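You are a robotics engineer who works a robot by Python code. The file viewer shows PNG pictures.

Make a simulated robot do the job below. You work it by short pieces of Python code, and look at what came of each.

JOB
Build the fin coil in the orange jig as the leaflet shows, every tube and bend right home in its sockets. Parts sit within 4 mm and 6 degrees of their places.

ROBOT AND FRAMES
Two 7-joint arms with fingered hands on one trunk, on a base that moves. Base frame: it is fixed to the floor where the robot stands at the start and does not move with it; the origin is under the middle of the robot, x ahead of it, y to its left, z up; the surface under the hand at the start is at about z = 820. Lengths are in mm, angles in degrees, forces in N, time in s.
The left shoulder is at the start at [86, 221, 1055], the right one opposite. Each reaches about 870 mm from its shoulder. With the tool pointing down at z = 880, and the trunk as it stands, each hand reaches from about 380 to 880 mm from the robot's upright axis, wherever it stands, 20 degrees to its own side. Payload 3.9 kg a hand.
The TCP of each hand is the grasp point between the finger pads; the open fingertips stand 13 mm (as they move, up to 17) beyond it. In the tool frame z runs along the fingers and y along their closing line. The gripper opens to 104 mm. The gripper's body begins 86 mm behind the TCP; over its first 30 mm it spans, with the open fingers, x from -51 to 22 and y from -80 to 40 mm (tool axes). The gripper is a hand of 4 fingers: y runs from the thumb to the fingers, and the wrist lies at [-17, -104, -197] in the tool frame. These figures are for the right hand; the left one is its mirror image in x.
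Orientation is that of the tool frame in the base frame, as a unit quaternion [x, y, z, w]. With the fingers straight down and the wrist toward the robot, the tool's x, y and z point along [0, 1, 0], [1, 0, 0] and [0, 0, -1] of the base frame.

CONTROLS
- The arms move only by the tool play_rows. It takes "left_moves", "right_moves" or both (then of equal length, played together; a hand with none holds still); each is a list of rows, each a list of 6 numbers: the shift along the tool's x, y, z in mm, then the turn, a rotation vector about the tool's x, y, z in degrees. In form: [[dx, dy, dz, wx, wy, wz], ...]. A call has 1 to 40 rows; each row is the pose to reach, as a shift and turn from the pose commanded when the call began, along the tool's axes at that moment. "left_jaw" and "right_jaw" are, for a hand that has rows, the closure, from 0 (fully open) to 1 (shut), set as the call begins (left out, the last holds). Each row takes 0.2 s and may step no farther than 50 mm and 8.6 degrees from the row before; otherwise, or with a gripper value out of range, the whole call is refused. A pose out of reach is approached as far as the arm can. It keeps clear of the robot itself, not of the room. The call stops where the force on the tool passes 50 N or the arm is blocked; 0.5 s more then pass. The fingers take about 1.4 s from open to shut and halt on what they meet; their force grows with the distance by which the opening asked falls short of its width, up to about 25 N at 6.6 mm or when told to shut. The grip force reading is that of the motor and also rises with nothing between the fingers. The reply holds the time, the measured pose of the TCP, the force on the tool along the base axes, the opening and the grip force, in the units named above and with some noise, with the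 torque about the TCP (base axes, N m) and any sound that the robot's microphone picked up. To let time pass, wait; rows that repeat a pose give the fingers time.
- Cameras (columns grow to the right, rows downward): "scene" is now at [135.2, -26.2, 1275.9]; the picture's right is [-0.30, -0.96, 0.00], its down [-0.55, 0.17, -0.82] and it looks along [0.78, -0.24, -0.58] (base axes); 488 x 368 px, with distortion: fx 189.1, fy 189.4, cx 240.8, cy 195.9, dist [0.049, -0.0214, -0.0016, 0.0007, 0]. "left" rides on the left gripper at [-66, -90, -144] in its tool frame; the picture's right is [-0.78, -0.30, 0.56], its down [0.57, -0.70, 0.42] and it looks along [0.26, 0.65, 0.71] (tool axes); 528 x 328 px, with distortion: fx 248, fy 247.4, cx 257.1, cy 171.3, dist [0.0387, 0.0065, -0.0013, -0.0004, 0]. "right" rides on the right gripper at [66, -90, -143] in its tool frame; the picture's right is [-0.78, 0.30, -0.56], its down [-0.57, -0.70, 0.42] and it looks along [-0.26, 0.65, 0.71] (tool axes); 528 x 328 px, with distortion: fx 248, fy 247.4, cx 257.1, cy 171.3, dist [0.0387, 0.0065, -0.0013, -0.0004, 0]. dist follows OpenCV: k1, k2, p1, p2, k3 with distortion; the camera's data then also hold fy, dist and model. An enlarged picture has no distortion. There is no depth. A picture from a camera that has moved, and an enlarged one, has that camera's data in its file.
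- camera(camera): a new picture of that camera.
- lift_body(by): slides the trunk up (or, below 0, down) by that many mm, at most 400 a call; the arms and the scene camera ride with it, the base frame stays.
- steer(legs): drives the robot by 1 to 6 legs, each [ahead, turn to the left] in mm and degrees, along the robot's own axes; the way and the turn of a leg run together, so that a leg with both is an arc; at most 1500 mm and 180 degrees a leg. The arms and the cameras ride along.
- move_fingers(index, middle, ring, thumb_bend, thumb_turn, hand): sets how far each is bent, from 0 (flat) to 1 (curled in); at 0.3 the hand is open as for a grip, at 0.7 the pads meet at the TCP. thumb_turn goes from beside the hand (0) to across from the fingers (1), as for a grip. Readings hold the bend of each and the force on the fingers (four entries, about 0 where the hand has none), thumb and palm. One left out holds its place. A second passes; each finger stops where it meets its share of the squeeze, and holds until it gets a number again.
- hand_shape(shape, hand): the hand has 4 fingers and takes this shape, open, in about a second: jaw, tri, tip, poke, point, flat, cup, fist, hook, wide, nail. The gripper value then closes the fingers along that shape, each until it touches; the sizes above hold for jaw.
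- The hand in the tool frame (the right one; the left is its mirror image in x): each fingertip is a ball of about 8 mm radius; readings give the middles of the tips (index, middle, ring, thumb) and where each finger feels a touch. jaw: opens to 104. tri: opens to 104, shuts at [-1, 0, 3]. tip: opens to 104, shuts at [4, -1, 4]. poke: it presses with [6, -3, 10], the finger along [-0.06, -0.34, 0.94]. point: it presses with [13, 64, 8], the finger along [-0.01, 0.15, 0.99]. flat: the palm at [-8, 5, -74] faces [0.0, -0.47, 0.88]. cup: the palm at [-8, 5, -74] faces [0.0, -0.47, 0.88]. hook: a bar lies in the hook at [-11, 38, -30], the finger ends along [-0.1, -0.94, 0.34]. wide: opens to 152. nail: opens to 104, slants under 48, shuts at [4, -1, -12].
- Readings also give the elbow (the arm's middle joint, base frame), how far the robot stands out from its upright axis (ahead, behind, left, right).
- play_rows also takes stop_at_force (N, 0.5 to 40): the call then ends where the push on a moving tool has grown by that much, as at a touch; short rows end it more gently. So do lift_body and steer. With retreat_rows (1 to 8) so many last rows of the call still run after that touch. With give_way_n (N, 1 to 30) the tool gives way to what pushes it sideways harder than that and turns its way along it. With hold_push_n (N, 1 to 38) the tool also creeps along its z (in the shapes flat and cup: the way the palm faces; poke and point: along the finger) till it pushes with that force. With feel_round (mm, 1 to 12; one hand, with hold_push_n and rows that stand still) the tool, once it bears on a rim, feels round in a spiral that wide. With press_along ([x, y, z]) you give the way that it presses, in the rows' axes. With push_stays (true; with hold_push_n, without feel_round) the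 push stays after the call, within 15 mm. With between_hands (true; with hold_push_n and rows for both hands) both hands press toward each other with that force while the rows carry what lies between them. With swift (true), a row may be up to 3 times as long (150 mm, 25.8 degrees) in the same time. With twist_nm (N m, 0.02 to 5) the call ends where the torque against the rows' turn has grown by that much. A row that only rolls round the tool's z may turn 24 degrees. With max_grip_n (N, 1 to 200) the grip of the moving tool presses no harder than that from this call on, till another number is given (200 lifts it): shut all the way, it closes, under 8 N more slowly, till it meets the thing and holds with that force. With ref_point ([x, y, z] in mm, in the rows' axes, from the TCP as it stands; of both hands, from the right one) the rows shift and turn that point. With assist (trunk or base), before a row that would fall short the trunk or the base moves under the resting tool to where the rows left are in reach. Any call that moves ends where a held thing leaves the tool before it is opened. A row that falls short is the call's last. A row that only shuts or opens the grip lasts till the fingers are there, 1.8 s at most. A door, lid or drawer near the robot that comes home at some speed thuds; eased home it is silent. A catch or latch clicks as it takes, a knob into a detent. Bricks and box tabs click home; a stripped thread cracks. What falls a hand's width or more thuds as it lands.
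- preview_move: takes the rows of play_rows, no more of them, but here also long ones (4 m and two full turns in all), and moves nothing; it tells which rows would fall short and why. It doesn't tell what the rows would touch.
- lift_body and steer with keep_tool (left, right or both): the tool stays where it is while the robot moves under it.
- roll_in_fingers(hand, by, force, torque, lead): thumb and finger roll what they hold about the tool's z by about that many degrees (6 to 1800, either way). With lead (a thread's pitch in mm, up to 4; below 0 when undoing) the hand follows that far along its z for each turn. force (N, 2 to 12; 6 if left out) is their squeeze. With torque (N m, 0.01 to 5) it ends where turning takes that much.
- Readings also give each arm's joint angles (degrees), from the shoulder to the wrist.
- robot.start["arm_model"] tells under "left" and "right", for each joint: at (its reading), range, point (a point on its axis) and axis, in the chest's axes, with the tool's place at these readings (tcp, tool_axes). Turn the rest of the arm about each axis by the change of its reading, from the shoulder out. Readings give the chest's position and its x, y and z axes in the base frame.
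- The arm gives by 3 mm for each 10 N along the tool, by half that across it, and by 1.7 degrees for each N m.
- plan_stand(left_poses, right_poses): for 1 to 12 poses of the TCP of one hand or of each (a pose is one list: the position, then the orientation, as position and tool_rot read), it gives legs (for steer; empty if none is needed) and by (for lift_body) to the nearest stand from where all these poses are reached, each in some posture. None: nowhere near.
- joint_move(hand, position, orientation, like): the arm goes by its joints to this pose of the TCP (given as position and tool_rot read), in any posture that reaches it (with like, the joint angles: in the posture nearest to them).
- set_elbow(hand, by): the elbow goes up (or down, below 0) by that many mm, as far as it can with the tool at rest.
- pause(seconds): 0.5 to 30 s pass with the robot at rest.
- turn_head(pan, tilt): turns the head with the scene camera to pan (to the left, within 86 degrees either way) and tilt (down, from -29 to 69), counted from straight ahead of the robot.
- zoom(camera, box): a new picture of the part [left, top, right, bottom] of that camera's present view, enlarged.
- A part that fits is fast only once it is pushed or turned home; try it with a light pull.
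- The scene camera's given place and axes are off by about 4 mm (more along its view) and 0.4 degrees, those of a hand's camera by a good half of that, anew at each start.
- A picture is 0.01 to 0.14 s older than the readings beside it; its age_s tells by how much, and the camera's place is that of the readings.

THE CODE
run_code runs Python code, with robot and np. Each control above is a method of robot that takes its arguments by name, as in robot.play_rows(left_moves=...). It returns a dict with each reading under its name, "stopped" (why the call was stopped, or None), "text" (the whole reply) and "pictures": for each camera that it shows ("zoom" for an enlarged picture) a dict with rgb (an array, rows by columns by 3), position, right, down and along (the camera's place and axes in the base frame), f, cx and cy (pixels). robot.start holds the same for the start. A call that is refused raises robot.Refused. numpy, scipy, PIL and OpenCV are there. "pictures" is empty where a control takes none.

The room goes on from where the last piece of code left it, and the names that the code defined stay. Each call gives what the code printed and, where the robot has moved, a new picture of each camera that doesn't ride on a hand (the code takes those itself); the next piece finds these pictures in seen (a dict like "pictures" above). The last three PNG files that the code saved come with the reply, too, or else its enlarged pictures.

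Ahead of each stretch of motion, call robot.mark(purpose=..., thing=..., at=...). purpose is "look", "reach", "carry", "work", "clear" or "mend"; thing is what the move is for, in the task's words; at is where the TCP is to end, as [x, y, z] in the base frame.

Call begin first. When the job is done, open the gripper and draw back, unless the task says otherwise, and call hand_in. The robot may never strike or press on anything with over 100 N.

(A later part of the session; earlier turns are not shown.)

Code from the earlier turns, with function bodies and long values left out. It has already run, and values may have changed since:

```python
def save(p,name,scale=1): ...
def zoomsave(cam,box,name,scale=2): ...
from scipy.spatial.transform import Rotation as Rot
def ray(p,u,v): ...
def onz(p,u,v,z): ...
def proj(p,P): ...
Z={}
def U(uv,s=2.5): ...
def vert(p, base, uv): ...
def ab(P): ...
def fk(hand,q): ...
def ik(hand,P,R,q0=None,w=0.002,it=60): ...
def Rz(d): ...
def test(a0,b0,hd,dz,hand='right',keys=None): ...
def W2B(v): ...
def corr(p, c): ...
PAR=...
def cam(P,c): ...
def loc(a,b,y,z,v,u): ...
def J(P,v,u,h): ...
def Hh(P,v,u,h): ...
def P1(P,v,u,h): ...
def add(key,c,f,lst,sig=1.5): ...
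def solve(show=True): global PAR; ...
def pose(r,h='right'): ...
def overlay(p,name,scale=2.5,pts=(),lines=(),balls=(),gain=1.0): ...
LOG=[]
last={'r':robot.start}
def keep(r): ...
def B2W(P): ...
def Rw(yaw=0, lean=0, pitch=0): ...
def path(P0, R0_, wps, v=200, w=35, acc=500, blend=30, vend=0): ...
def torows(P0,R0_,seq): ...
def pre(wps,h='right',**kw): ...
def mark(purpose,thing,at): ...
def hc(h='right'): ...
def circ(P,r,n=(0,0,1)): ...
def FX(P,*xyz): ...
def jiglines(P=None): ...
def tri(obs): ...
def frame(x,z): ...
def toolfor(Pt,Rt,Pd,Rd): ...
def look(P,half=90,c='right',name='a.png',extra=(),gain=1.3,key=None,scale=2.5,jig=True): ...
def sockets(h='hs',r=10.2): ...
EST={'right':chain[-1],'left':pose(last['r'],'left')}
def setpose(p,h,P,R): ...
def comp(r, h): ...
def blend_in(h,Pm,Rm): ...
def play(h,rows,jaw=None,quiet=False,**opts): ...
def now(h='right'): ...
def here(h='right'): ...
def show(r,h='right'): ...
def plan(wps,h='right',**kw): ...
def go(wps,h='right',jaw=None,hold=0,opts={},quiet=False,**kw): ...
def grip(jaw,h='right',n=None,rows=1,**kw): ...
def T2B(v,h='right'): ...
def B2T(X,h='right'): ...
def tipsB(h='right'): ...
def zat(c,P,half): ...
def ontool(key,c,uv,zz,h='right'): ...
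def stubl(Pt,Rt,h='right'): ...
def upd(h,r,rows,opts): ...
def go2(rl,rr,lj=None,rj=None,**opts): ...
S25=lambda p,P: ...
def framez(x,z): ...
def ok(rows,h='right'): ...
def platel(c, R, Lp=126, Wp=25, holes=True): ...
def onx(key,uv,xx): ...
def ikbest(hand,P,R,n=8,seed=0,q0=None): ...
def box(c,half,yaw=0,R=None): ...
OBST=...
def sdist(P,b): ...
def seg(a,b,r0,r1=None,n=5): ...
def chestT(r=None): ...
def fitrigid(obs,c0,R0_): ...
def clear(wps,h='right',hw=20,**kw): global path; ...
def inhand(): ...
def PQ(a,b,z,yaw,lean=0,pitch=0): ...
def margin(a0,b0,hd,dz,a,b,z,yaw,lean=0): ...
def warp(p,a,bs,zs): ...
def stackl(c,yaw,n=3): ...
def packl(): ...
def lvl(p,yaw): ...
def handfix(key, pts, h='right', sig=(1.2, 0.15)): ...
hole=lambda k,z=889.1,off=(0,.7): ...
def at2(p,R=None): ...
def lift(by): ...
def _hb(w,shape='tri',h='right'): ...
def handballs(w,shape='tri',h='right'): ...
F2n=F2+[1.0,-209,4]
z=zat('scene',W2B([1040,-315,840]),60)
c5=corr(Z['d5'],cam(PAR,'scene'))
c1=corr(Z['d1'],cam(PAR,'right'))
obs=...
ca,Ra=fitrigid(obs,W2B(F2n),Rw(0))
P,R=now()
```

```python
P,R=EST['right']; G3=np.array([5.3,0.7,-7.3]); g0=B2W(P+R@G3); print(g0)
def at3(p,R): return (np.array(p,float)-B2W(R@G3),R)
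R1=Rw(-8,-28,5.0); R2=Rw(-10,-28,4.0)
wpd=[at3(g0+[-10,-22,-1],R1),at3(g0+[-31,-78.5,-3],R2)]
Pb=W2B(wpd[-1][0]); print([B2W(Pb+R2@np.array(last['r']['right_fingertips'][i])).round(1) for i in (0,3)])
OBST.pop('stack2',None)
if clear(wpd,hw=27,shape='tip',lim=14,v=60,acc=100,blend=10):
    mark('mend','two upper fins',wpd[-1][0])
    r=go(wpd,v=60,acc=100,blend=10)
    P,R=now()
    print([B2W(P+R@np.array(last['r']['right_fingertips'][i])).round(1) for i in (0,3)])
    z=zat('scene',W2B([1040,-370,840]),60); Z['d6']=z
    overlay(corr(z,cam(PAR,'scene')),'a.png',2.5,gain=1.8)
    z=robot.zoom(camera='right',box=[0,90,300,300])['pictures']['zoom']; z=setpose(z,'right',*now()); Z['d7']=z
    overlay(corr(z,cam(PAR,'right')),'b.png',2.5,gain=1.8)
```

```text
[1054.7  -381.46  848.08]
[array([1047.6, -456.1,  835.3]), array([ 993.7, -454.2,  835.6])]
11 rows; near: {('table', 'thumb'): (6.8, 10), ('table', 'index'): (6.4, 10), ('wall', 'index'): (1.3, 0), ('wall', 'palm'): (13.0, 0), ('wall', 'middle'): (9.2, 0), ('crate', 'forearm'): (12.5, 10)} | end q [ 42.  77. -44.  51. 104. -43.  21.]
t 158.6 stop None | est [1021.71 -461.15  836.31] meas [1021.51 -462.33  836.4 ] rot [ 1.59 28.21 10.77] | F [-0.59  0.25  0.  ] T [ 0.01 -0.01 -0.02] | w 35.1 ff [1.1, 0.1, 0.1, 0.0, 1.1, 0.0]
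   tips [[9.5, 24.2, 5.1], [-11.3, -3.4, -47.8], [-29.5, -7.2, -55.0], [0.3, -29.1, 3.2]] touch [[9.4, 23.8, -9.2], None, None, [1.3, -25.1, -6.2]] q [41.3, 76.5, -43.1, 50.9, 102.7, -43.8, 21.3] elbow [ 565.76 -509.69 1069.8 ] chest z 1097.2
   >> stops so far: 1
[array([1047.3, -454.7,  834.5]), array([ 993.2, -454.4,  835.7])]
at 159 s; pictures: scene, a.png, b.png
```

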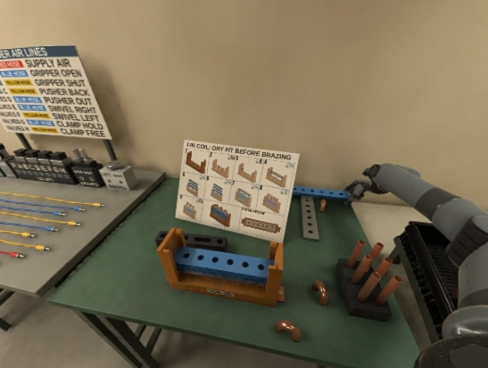

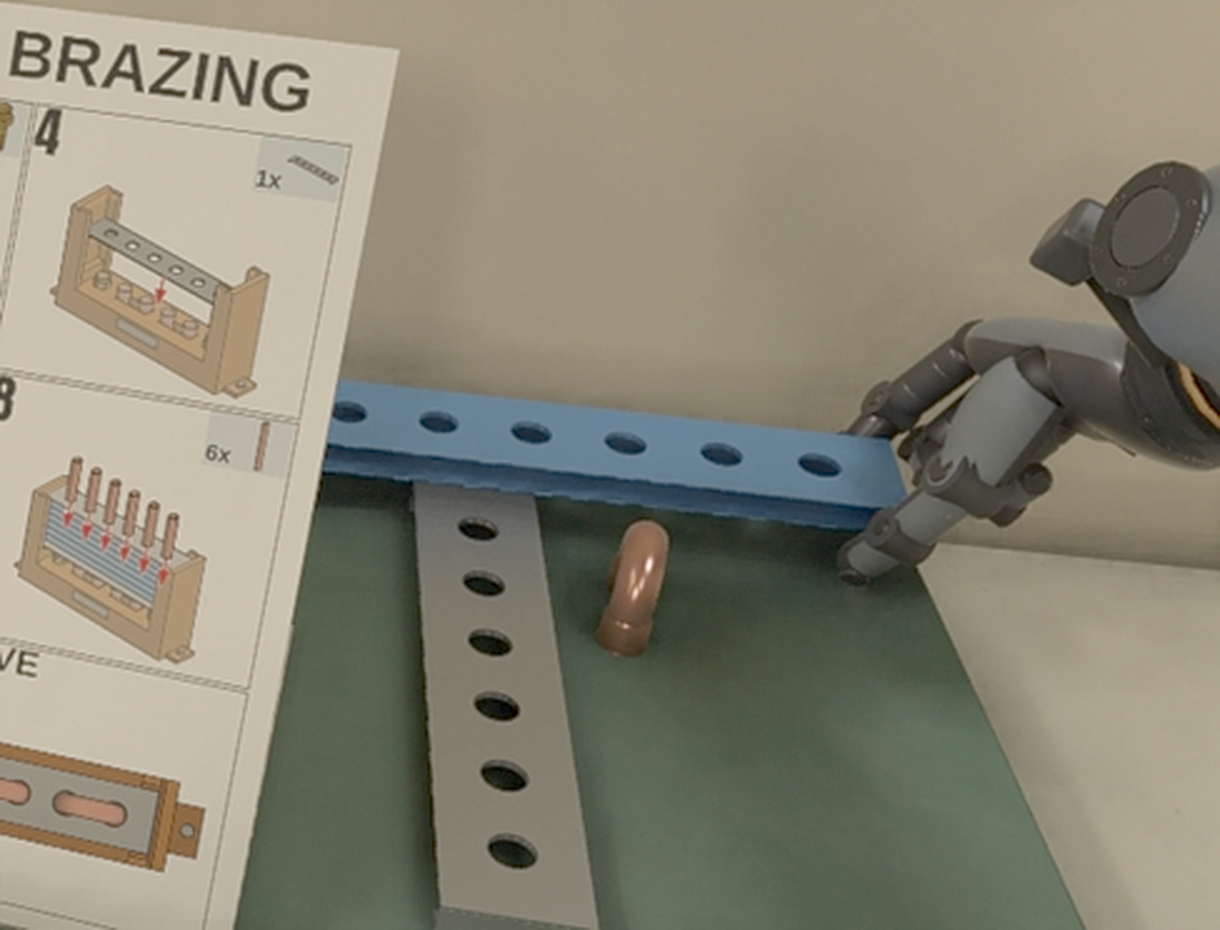

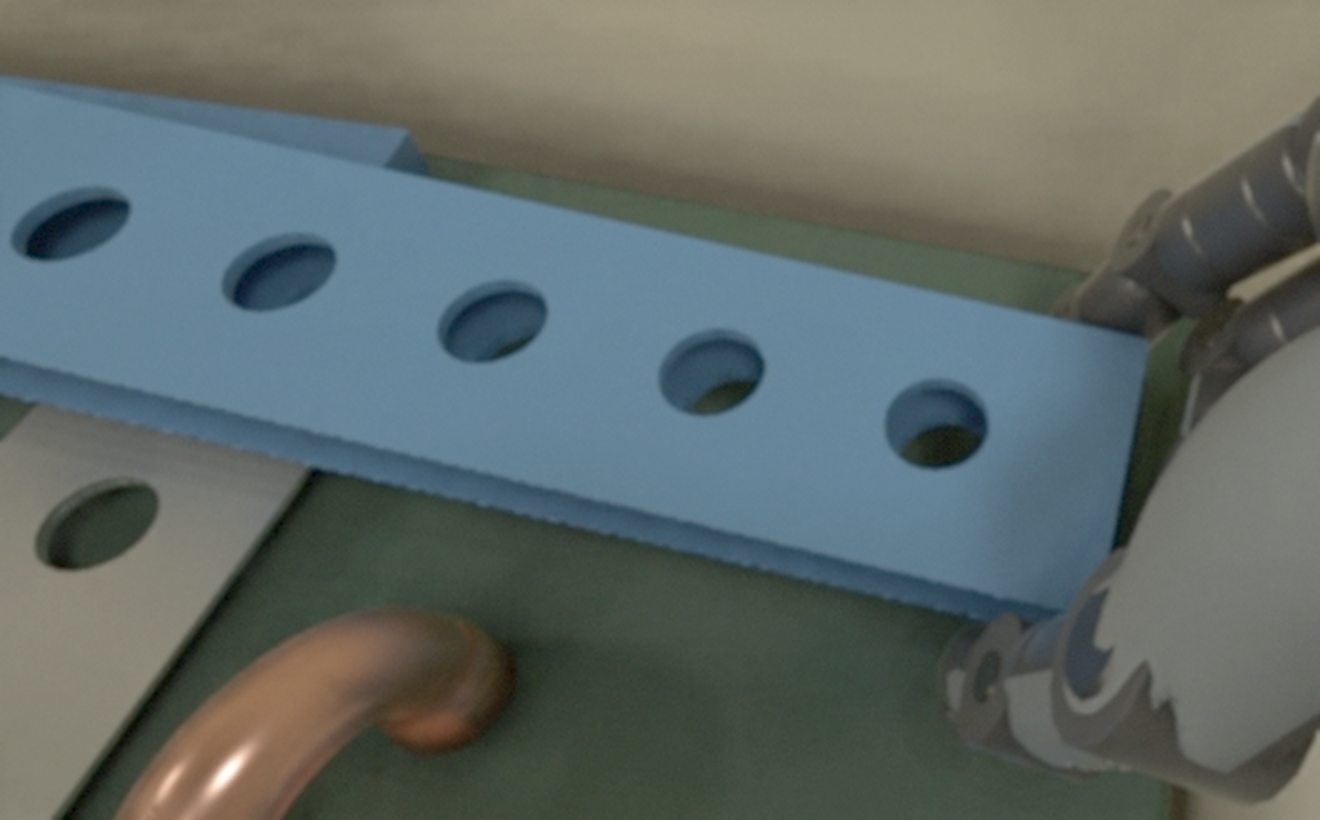

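```python
obs=[('d7','right',(936,423),(-95,0,0)),('d7','right',(712,372),(-57,0,0)),('d7','right',(492,321),(-19,0,0)),('d7','right',(279,271),(19,0,0)),('d7','right',(71,224),(57,0,0)),('d7','right',(1149,338),(-126,25,0)),
('d6','scene',(820,465),(-95,0,0)),('d6','scene',(721,454),(-57,0,0)),('d6','scene',(625,443),(-19,0,0)),('d6','scene',(531,432),(19,0,0)),('d6','scene',(439,421),(57,0,0)),('d6','scene',(348,411),(95,0,0)),('d6','scene',(891,441),(-126,25,0))]
ca,Ra=fitrigid(obs,W2B([1032,-345,858]),Rw(-5))
print(B2W(ca),Rot.from_matrix(Rw(0).T@Ra).as_rotvec(degrees=True))
for x in (-126,126):
    for y in (-25,25): print(x,y,B2W(ca+Ra@np.array([x,y,0])).round(1))
c7=corr(Z['d7'],cam(PAR,'right'))
for nm_,uv,zz in (('low fin far right top',(406,129),832.3),('low fin far edge',(0,76),832.3),('low fin far right bottom',(429,170),820.7),('table back',(1090,272),820.7),('bend far socket bottom, right-near',(470,745),820.7)):
    print(nm_,B2W(onz(c7,*U(uv),zz)).round(1))
overlay(c7,'b.png',2.5,gain=1.8,lines=platel(ca,Ra)+platel(ca+Ra[:,2]*11.57,Ra,holes=False)+[circ(W2B([981,-365.5,820.7]),9.5,[0,0,1])])
```

```text
rms px 1.9776225604677606
[1030.28 -344.3   858.02] [-3.27 -1.3   4.14]
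-126 -25 [ 996.2 -468.2  859.2]
-126 25 [1046.  -471.7  862.1]
126 -25 [1014.6 -216.9  854. ]
126 25 [1064.3 -220.5  856.9]
low fin far right top [1089.4 -304.5  832.3]
low fin far edge [1084.1 -216.8  832.3]
low fin far right bottom [1088.4 -305.4  820.7]
table back [1092.8 -461.1  820.7]
bend far socket bottom, right-near [ 972.2 -373.9  820.7]
at 159 s; pictures: b.png
```

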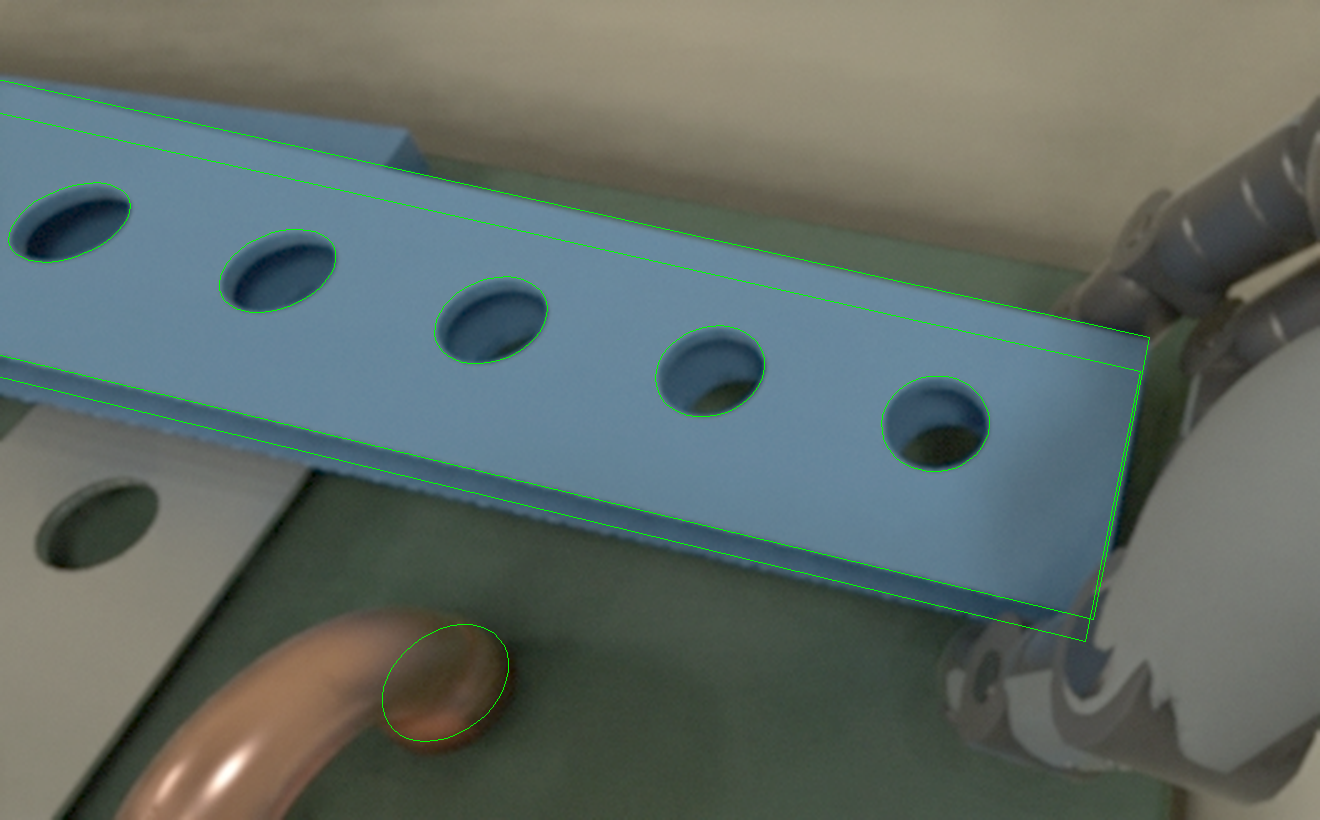

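```python
p0=here(); Rc=EST['right'][1]
OBST['pair']=(np.array([1030.3,-344.3,838.]),np.array([25,126,12.]),Rz(-4.1))
OBST['lowfin']=(np.array([1056.7,-180.3,826.5]),np.array([25,126,5.8]),Rz(3.5))
wpu=[(p0+[0,-10,18],Rc),(p0+[0,-8,50],Rw(-8,-22,2)),((1024,-345,888),Rw(-4.1,0,-1))]
if clear([(p0+[0,0,-3.5],Rc)]+wpu,hw=38,shape='tip',lim=8):
    mark('mend','two upper fins',p0+[0,0,-3.5])
    r=go([(p0+[0,0,-3.5],Rc)],jaw=0.55,hold=1,v=20)
    r=grip(0.40)
    mark('mend','two upper fins',wpu[-1][0])
    r=go(wpu,v=170,w=35)
    r=keep(robot.hand_shape(shape='tri',hand='right')); show(r)
    z=zat('scene',W2B([1040,-350,840]),60); Z['d8']=z
    overlay(corr(z,cam(PAR,'scene')),'a.png',2.5,gain=1.8)
    z=zat('right',W2B([1035,-330,845]),150); Z['d9']=z
    overlay(corr(z,cam(PAR,'right')),'b.png',2.5,gain=1.8)
```

```text
7 rows; near: {('pair', 'thumb'): (4.2, 0), ('pair', 'index'): (5.8, 0)} | end q [ 56.  76. -60.  72.  62. -55.  50.]
t 159.7 stop None | est [1021.94 -460.89  833.17] meas [1021.29 -460.83  832.7 ] rot [ 1.64 28.2  10.74] | F [0.1  0.03 0.  ] T [-0.04  0.01 -0.01] | w 46.2 ff [0.0, 0.1, 0.0, 0.0, 0.0, 0.0]
   tips [[9.7, 30.1, 5.2], [-11.3, -3.4, -47.8], [-29.5, -7.2, -55.0], [-0.2, -34.3, 3.0]] touch None q [41.3, 76.1, -43.0, 50.3, 102.7, -43.7, 20.9] elbow [ 570.39 -508.07 1066.9 ] chest z 1097.2
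   >> stops so far: 1
t 160.6 stop None | est [1022.07 -460.78  833.42] meas [1021.32 -460.92  832.8 ] rot [ 1.67 28.19 10.72] | F [-0.03 -0.14 -0.18] T [-0.   -0.02 -0.02] | w 66.9 ff [0.0, 0.1, 0.0, 0.1, 0.1, 0.1]
   tips [[9.6, 36.8, 5.5], [-10.8, -2.4, -46.5], [-29.7, -7.0, -53.4], [0.0, -41.8, 3.6]] touch None q [41.3, 76.1, -43.0, 50.3, 102.7, -43.7, 20.9] elbow [ 568.02 -509.26 1067.7 ] chest z 1097.2
   >> stops so far: 1
t 162.4 stop None | est [1024.12 -344.28  888.19] meas [1023.95 -344.23  889.3 ] rot [-1.09 -0.18  4.21] | F [-0.83 -0.75  0.1 ] T [0.02 0.01 0.03] | w 66.5 ff [0.0, 0.0, 0.0, 0.0, 0.0, 0.0]
   tips [[9.6, 36.8, 5.5], [-10.8, -2.4, -46.5], [-29.7, -7.0, -53.4], [-0.5, -40.1, 2.4]] touch None q [56.7, 75.5, -60.0, 72.2, 61.8, -55.6, 50.7] elbow [ 586.21 -485.32 1098.5 ] chest z 1096.6
   >> stops so far: 1
t 163.3 stop None | est [1024.12 -344.28  888.19] meas [1023.98 -344.33  889.3 ] rot [-1.09 -0.18  4.21] | F [-0.37  0.21 -0.4 ] T [ 0.01 -0.02  0.01] | w 99.3 ff [0.1, 0.1, 0.0, 0.0, 0.0, 0.1]
   tips [[11.9, 58.5, 2.9], [-10.3, 53.0, 5.0], [-29.7, -7.0, -53.4], [0.4, -60.4, 1.1]] touch None q [56.6, 75.5, -59.9, 72.2, 61.9, -55.5, 50.6] elbow [ 586.21 -485.32 1098.5 ] chest z 1096.6
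   >> stops so far: 1
at 163 s; pictures: scene, a.png, b.png
```

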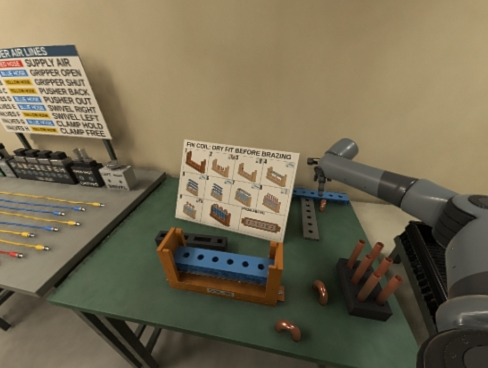

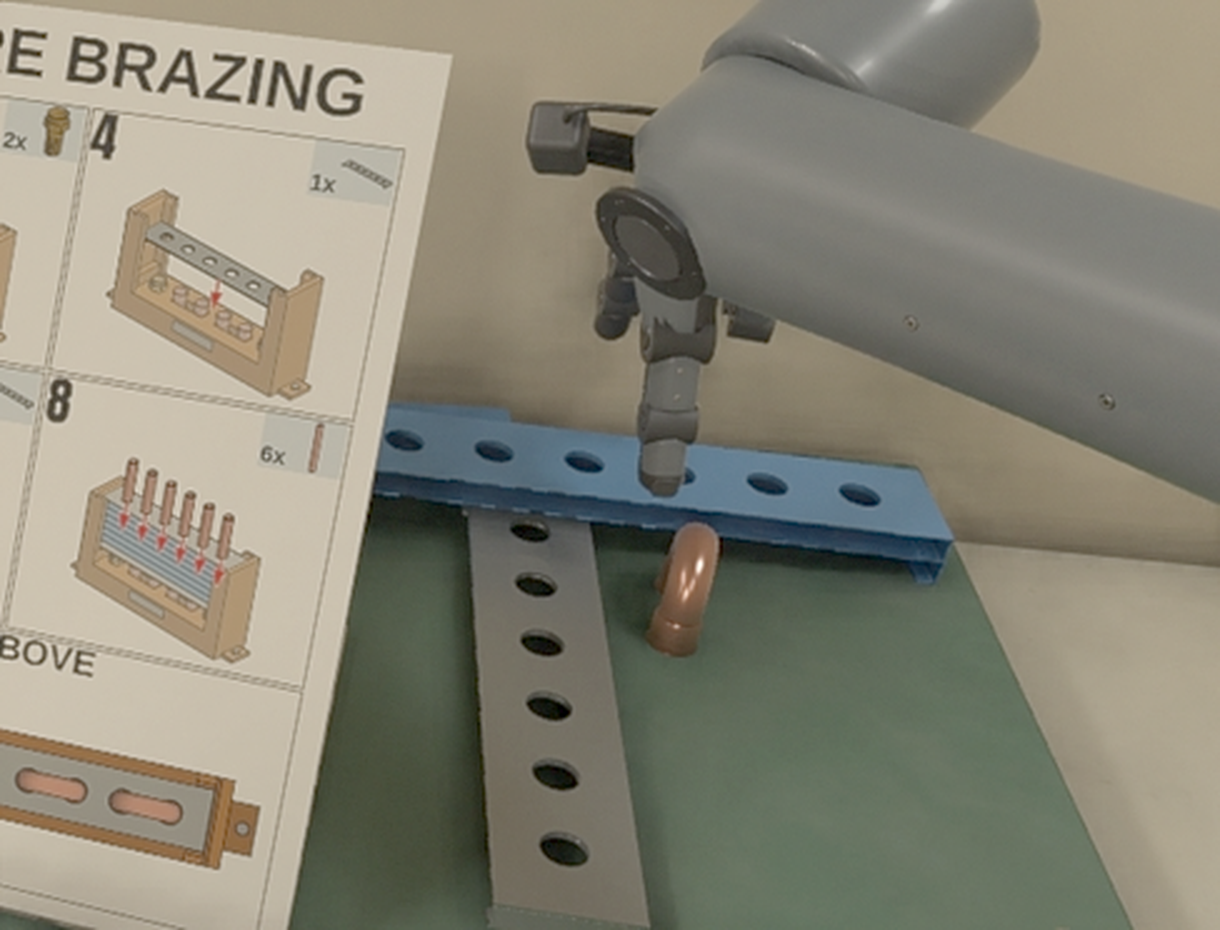

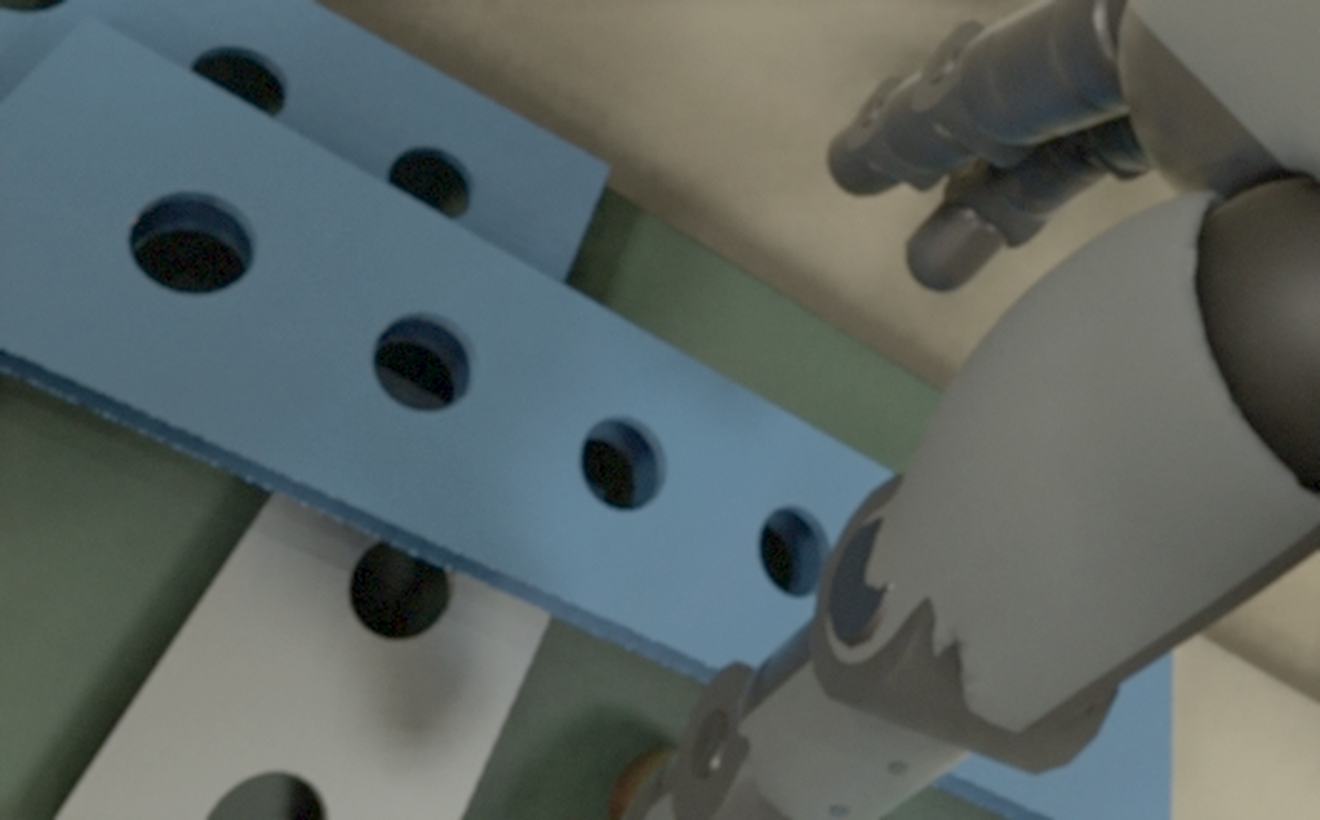

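```python
obs=[('d9','right',(192,242),(95,0,0)),('d9','right',(424,361),(57,0,0)),('d9','right',(623,463),(19,0,0)),('d9','right',(794,551),(-19,0,0)),('d9','right',(88,17),(126,25,0)),
('d8','scene',(859,495),(-95,0,0)),('d8','scene',(767,484),(-57,0,0)),('d8','scene',(584,461),(19,0,0)),('d8','scene',(494,451),(57,0,0)),('d8','scene',(404,440),(95,0,0)),('d8','scene',(917,467),(-126,25,0)),('d8','scene',(953,540),(-126,-25,0))]
ca,Ra=fitrigid(obs,W2B([1032,-345,850]),Rw(-5))
print(B2W(ca),Rot.from_matrix(Rw(0).T@Ra).as_rotvec(degrees=True))
for x in (-126,126):
    for y in (-25,25): print(x,y,B2W(ca+Ra@np.array([x,y,0])).round(1))
c9=corr(Z['d9'],cam(PAR,'right'))
for nm_,uv,zz in (('low fin far right top',(610,168),832.3),('low fin far edge',(315,0),832.3),('low hole 1',(429,184),832.3),('low hole 2',(238,84),832.3),('plate hole',(401,589),832.2)):
    print(nm_,B2W(onz(c9,*U(uv),zz)).round(1))
L2=platel(ca,Ra)+platel(ca+Ra[:,2]*11.57,Ra,holes=True)+platel(ca+Ra[:,2]*14,Ra,holes=False)
z=zat('right',ca+Ra[:,0]*70,60); Z['d10']=z
overlay(corr(z,cam(PAR,'right')),'a.png',2.5,gain=2.0,lines=L2)
overlay(corr(z,cam(PAR,'right')),'b.png',2.5,gain=2.0)
overlay(corr(Z['d8'],cam(PAR,'scene')),'c.png',2.5,gain=1.8,lines=platel(ca,Ra)+platel(ca+Ra[:,2]*11.57,Ra,holes=False))
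```

```text
rms px 1.8475398985211955
[1020.79 -344.26  850.98] [-0.12  2.34 -1.77]
-126 -25 [ 999.7 -470.9  845.8]
-126 25 [1049.7 -469.3  845.9]
126 -25 [ 991.9 -219.2  856.1]
126 25 [1041.9 -217.7  856.2]
low fin far right top [1088.2 -303.4  832.3]
low fin far edge [1085.1 -236.4  832.3]
low hole 1 [1061.4 -273.4  832.3]
low hole 2 [1059.5 -235.9  832.3]
plate hole [ 991.8 -304.   832.2]
at 163 s; pictures: a.png, b.png, c.png
```

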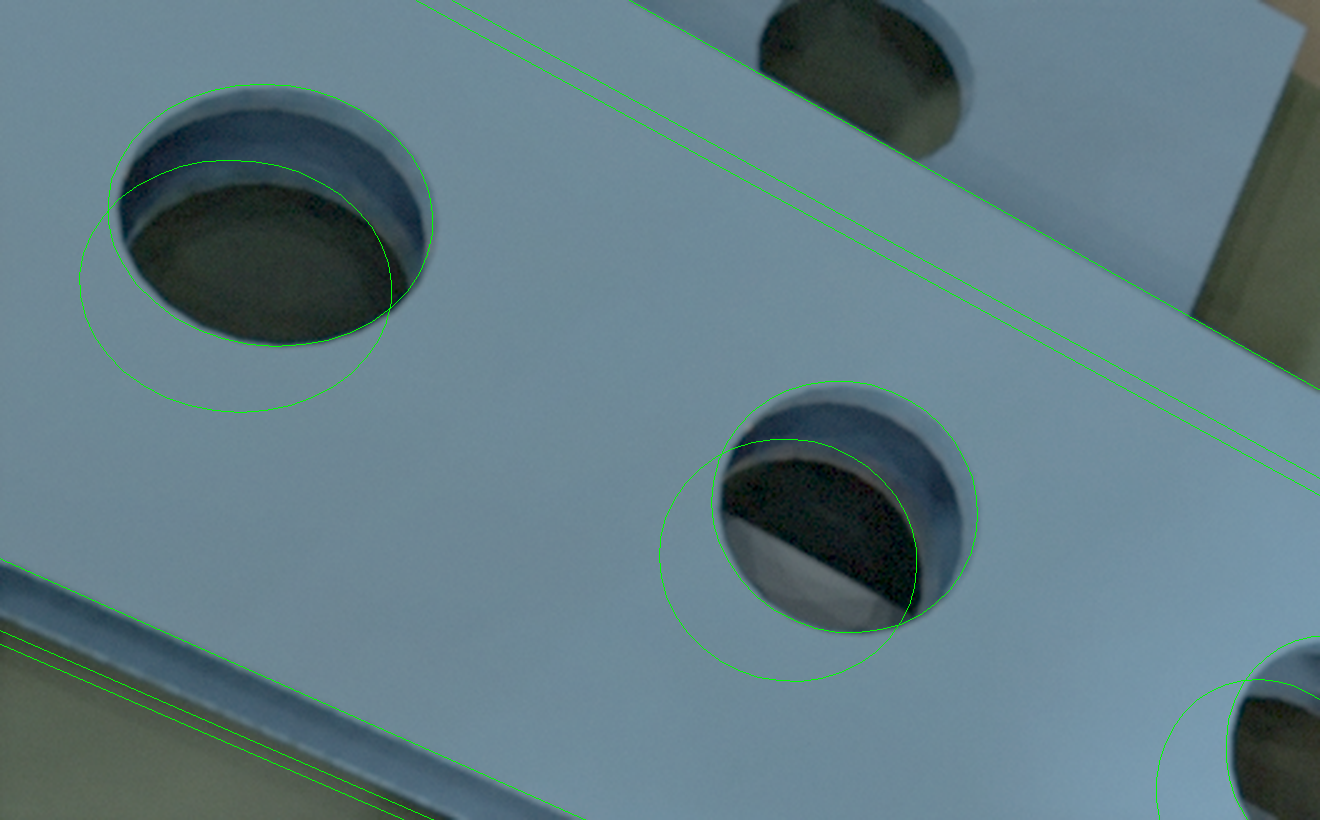

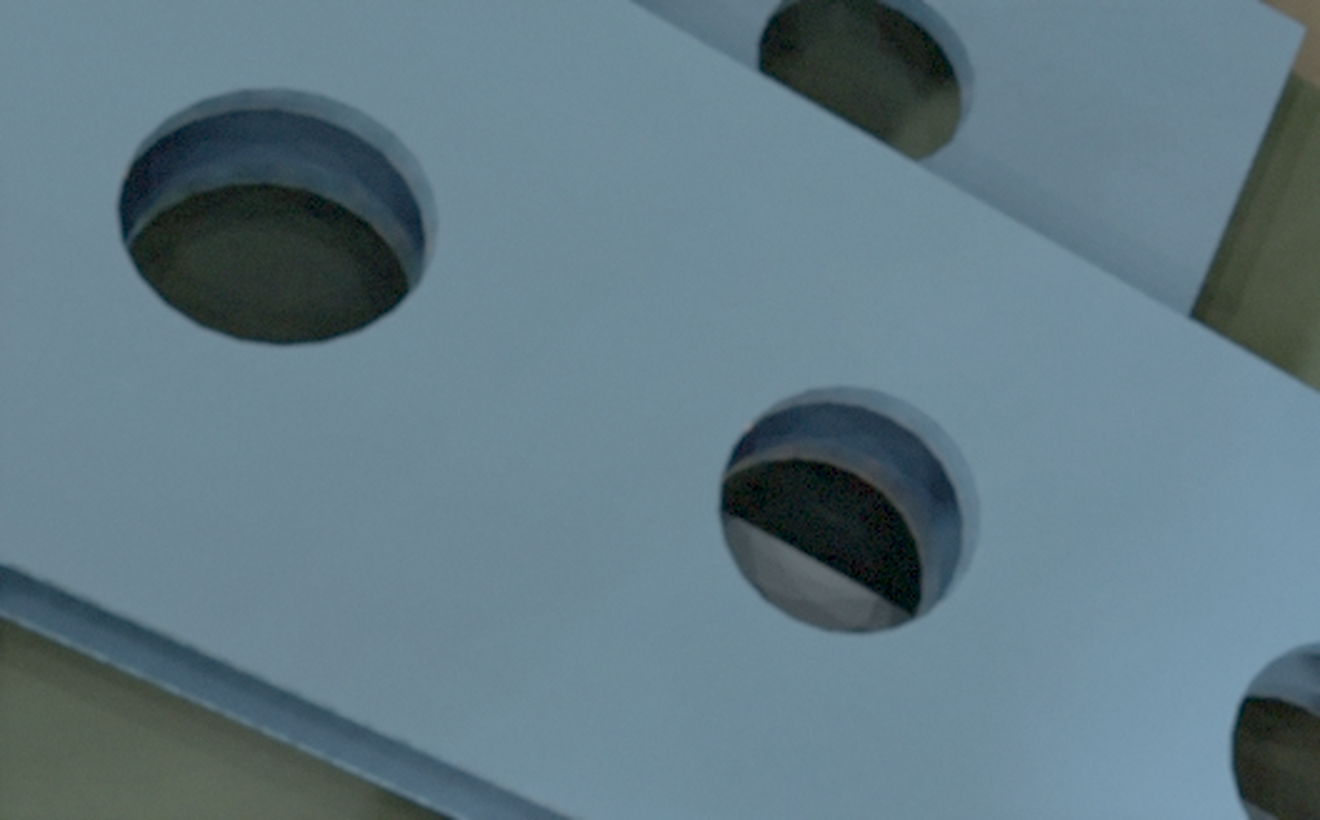

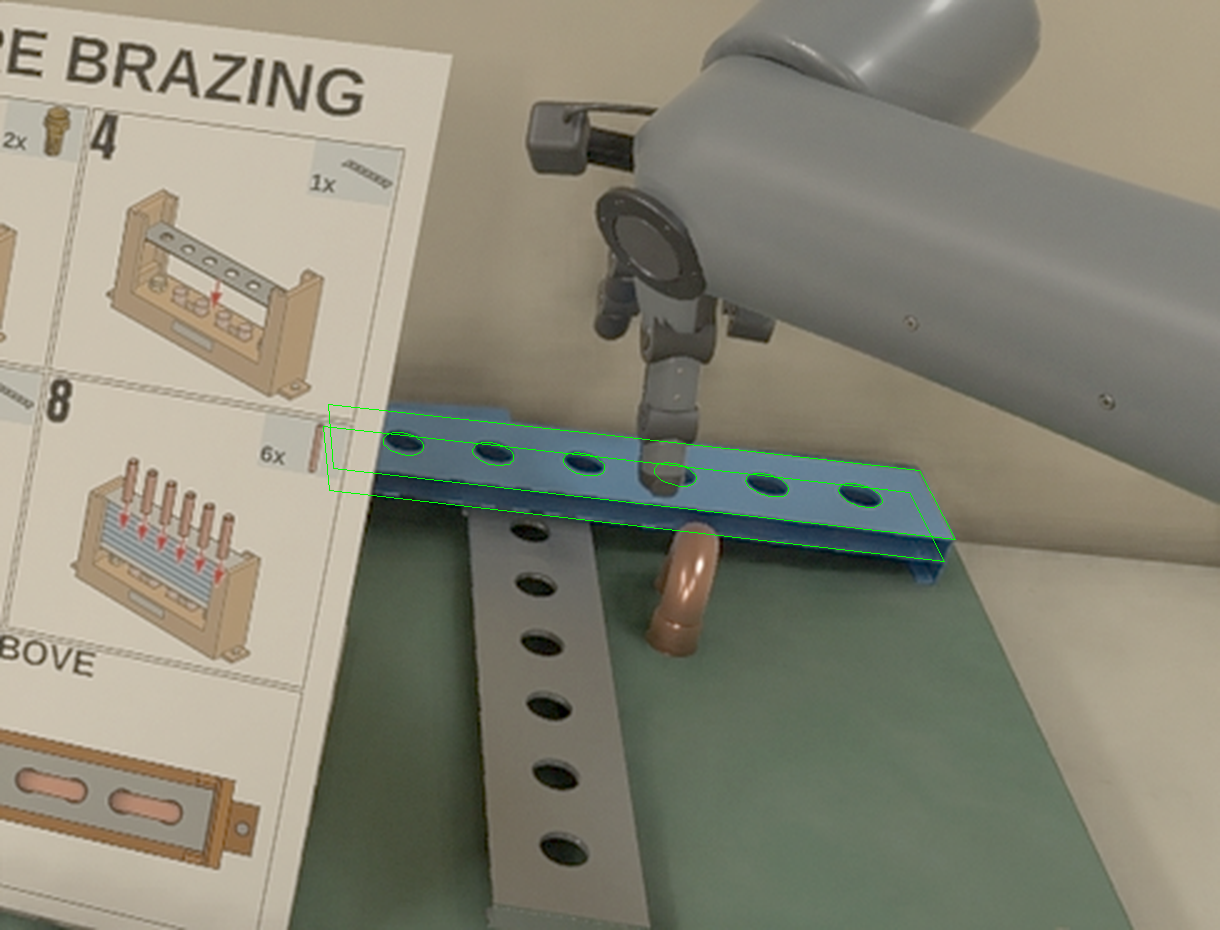

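```python
OBST['pair']=(np.array([1021.0,-344.3,838.]),np.array([25,126,12.]),Rz(1.8))
OBST['lowfin']=(np.array([1056.5,-178.5,826.5]),np.array([25,126,5.8]),Rz(3.0))
OBST['bend3']=(np.array([961.5,-361.7,843.]),np.array([29,9.5,23.]),Rz(-13))
Rg=Rw(1.8,-2.4,-1); tg=np.array([1022.2,-340.8,838.3])
wp=[(tg+[0,0,38],Rg),(tg,Rg)]
if clear(wp,hw=38.5,shape='tri',lim=8,v=60,blend=5):
    mark('reach','two fins',tg)
    r=go([wp[0]],jaw=0.40,v=25,w=12)
    r=go([wp[1]],v=60,opts=dict(stop_at_force=2.5))
    P,R=now(); print([B2W(P+R@np.array(last['r']['right_fingertips'][i])).round(1) for i in (0,1,3)])
    z=zat('scene',W2B([1000,-350,840]),30); Z['d11']=z
    overlay(corr(z,cam(PAR,'scene')),'a.png',2.5,gain=1.8)
    z=zat('right',W2B([1020,-320,845]),110); Z['d12']=z
    overlay(corr(z,cam(PAR,'right')),'b.png',2.5,gain=1.8,lines=platel(ca,Ra))
```

```text
5 rows; near: {('bend3', 'thumb'): (0.4, 4), ('pair', 'thumb'): (3.6, 3), ('pair', 'index'): (6.9, 4), ('pair', 'middle'): (6.9, 4), ('table', 'thumb'): (6.0, 4), ('table', 'index'): (6.8, 4), ('table', 'middle'): (5.9, 4), ('plate2', 'thumb'): (5.1, 4)} | end q [ 52.  74. -60.  70.  65. -46.  44.]
t 164.4 stop None | est [1022.45 -341.1   876.22] meas [1022.24 -341.49  876.3 ] rot [-0.92  2.4  -1.77] | F [-0.44  0.08  0.  ] T [ 0.02 -0.01 -0.01] | w 68.5 ff [0.0, 0.0, 0.0, 0.0, 0.0, 0.0]
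   tips [[10.3, 39.4, 4.5], [-10.9, 38.8, 3.7], [-29.7, -7.0, -53.4], [0.2, -42.8, 2.9]] touch None q [54.4, 76.2, -58.4, 71.9, 67.4, -50.5, 42.9] elbow [ 586.6  -488.54 1092.2 ] chest z 1096.6
   >> stops so far: 1
t 166.3 stop None | est [1022.17 -340.7   838.12] meas [1021.74 -340.07  838.1 ] rot [-0.94  2.39 -1.74] | F [0.28 0.49 0.  ] T [0.04 0.   0.  ] | w 64.3 ff [0.0, 0.0, 0.0, 0.1, 0.1, 0.1]
   tips [[10.3, 39.4, 4.5], [-10.9, 38.8, 3.7], [-29.7, -7.0, -53.4], [0.4, -39.6, 2.6]] touch None q [53.1, 74.5, -61.7, 70.4, 66.1, -46.1, 45.0] elbow [ 582.35 -485.27 1079.6 ] chest z 1093.8
   >> stops so far: 1
[array([1061.3, -329. ,  834.7]), array([1061.3, -350.3,  834.6]), array([ 982.6, -341.4,  834.9])]
at 166 s; pictures: scene, a.png, b.png
```

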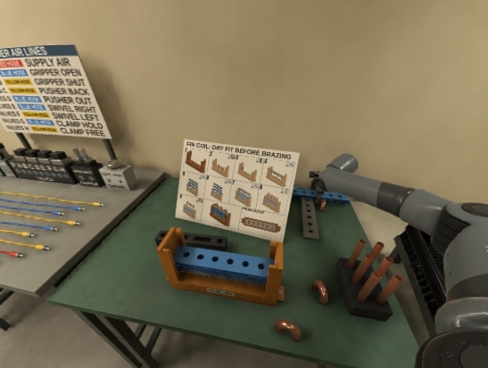

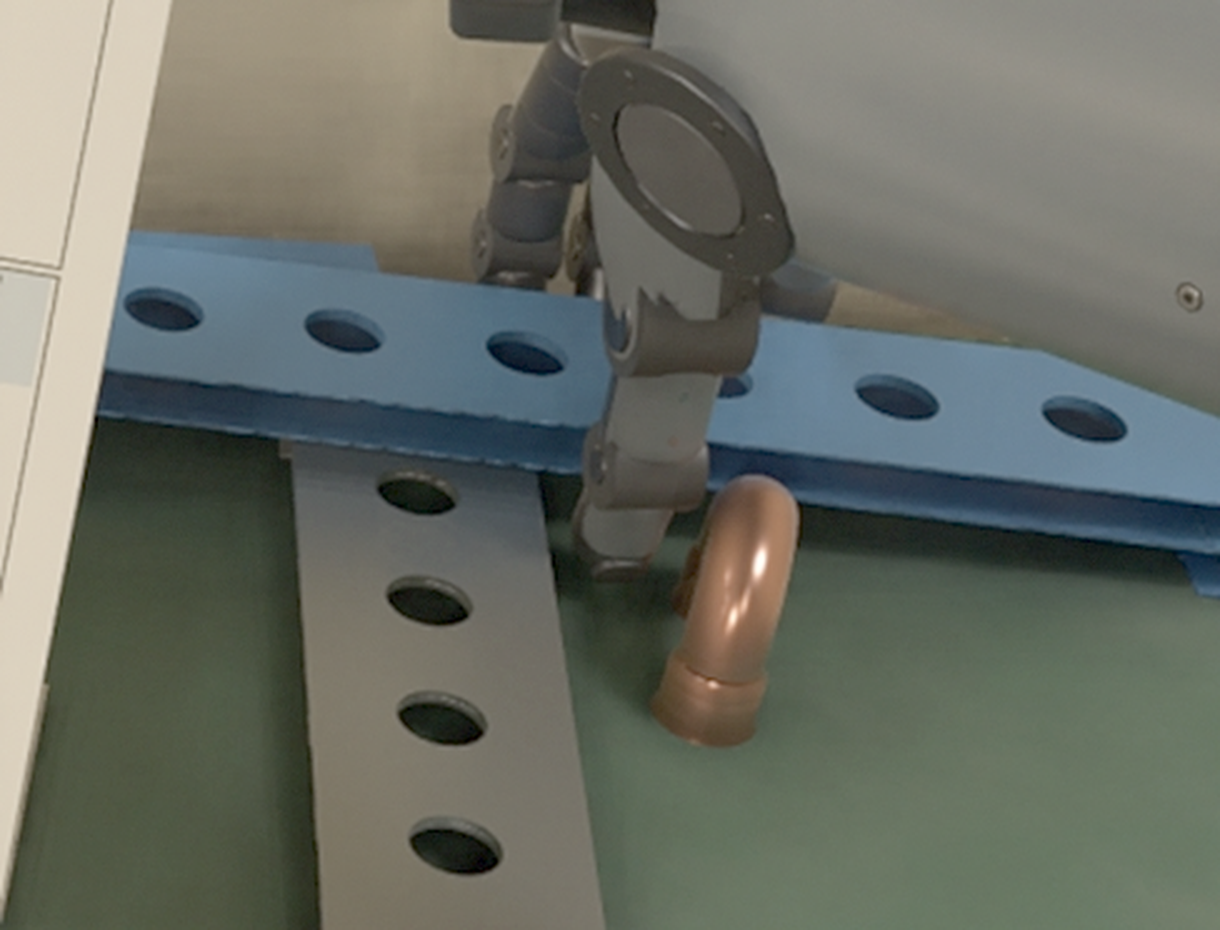

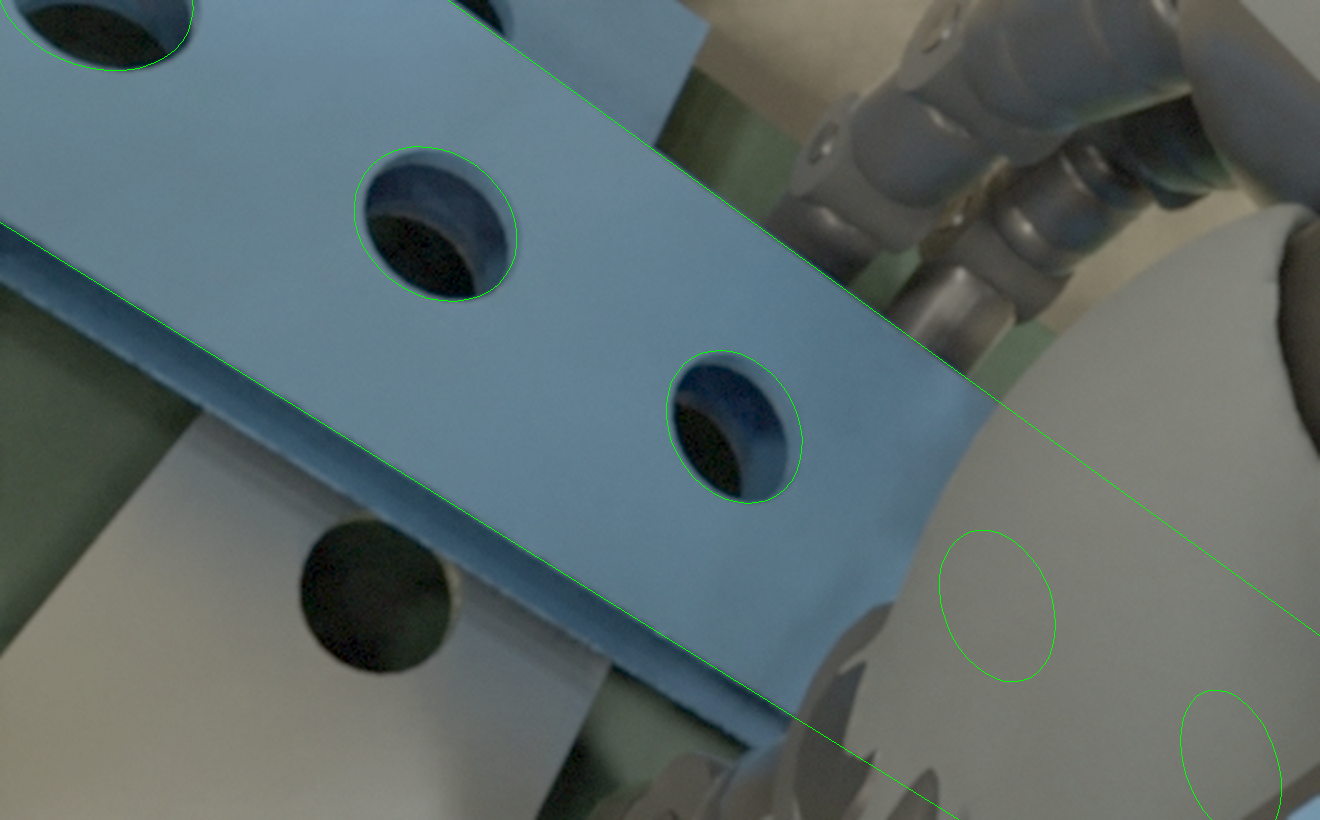

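```python
tg2=np.array([1021.8,-342.0,839.2])
mark('reach','two fins',tg2)
r=go([(tg2,Rg)],jaw=0.60,hold=2,v=10,opts=dict(max_grip_n=5.5))
P,R=now(); print([B2W(P+R@np.array(last['r']['right_fingertips'][i])).round(1) for i in (0,1,3)])
z=zat('right',W2B([1020,-320,845]),110); Z['d13']=z
overlay(corr(z,cam(PAR,'right')),'b.png',2.5,gain=1.8,lines=platel(ca,Ra))
```

```text
t 167.4 stop None | est [1021.94 -342.41  838.72] meas [1021.86 -343.47  838.6 ] rot [-0.99  2.4  -1.75] | F [-0.01  0.61 -0.26] T [-0.02 -0.01  0.01] | w 46.7 ff [0.7, 0.6, 0.1, 0.1, 1.1, 0.0]
   tips [[9.0, 30.2, 4.4], [-10.7, 30.5, 4.0], [-29.7, -7.0, -53.4], [-0.2, -34.9, 3.4]] touch [[9.2, 23.0, 1.8], [-10.9, 23.3, 3.1], None, [0.0, -27.0, 2.1]] q [52.9, 74.8, -61.6, 70.6, 66.2, -46.1, 44.9] elbow [ 586.27 -485.52 1080.1 ] chest z 1093.7
   >> stops so far: 1
[array([1051.9, -332.3,  835.2]), array([1052.8, -352. ,  834.8]), array([ 987.1, -343.5,  834.7])]
at 167 s; pictures: scene, b.png
```

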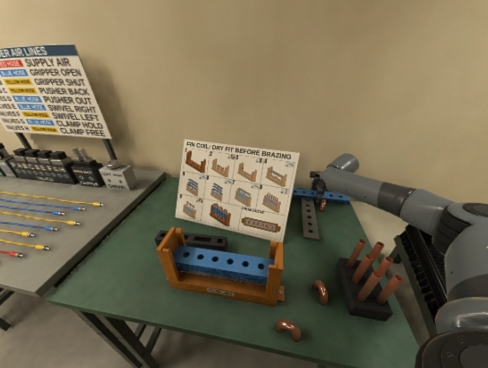

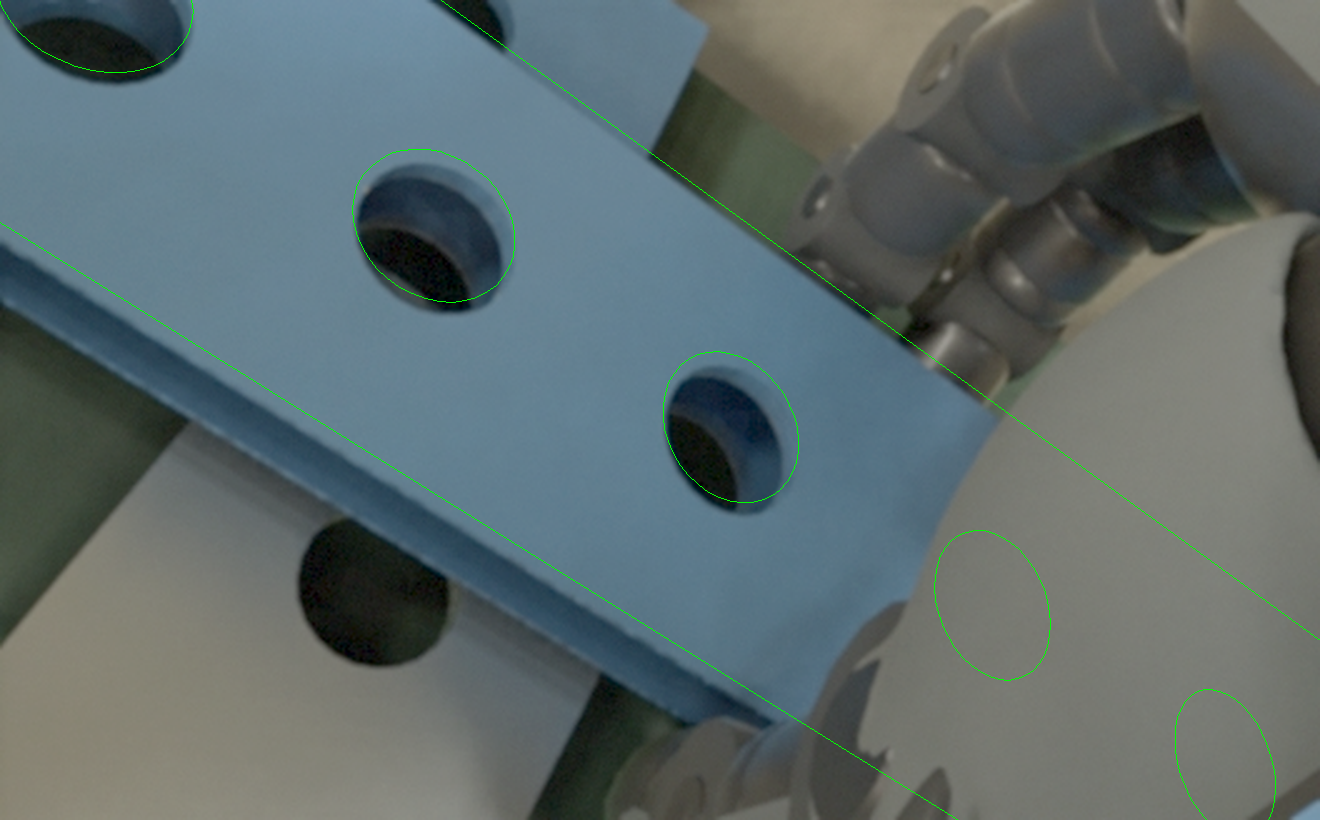

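```python
print([(r_['t'],r_['right_width'],r_['right_finger forces'],r_['right_touch']) for r_ in LOG if 119<r_['t']<134])
p0=here(); Rc=EST['right'][1]
mark('carry','two fins',p0+[0,0,45])
rows=torows(*EST['right'],[(W2B(p0+[0,0,d]),Rc) for d in (0,0.3,2,6,12,20,29,37,43,45)])
r=play('right',rows,0.60,max_grip_n=5.5)
z=zat('scene',W2B([1020,-345,880]),60); Z['d14']=z
overlay(corr(z,cam(PAR,'scene')),'a.png',2.5,gain=1.8)
z=zat('right',W2B([1020,-295,895]),130); Z['d15']=z
overlay(corr(z,cam(PAR,'right')),'b.png',2.5,gain=1.8,lines=platel(ca+W2B([-1.5,0,45]),Ra))
```

```text
[(120.9, 45.2, [1.3, 1.3, 0.0, 0.1, 2.9, 0.0], [[9.9, 23.8, 4.0], [-10.9, 23.0, 4.8], None, [1.4, -27.4, 4.7]]), (123.0, 45.9, [2.7, 2.6, 0.1, 0.0, 5.0, 0.0], [[9.9, 23.8, 2.9], [-11.3, 22.8, 5.1], None, [0.0, -27.1, 2.9]]), (129.0, 45.7, [2.6, 2.8, 0.0, 0.0, 5.5, 0.0], [[9.1, 24.2, 4.7], [-10.7, 23.5, 3.5], None, [-0.1, -26.3, 3.8]]), (133.3, 45.4, [2.8, 2.7, 0.0, 0.1, 5.2, 0.0], [[10.4, 24.0, 2.8], [-11.4, 22.8, 2.5], None, [1.5, -26.9, 2.1]])]
t 169.7 stop stopped in row 10 (right hand): the held thing left the tool; the commanded pose is now the measured one | est [1021.63 -342.95  877.17] meas [1021.55 -343.45  877.5 ] rot [-0.97  2.33 -1.65] | F [-0.33  0.43  0.1 ] T [0.02 0.01 0.02] | w 41.0 ff [0.0, 0.1, 0.0, 0.1, 0.1, 0.0]
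   tips [[9.0, 27.8, 4.4], [-11.2, 29.1, 3.8], [-29.7, -7.0, -53.4], [0.3, -30.1, 2.8]] touch None q [55.1, 76.9, -59.5, 72.4, 68.1, -50.3, 43.2] elbow [ 586.01 -492.34 1096.4 ] chest z 1093.7
   >> stops so far: 1
   >> stopped in row 10 (right hand): the held thing left the tool; the commanded pose is now the measured one
at 170 s; pictures: scene, a.png, b.png
```

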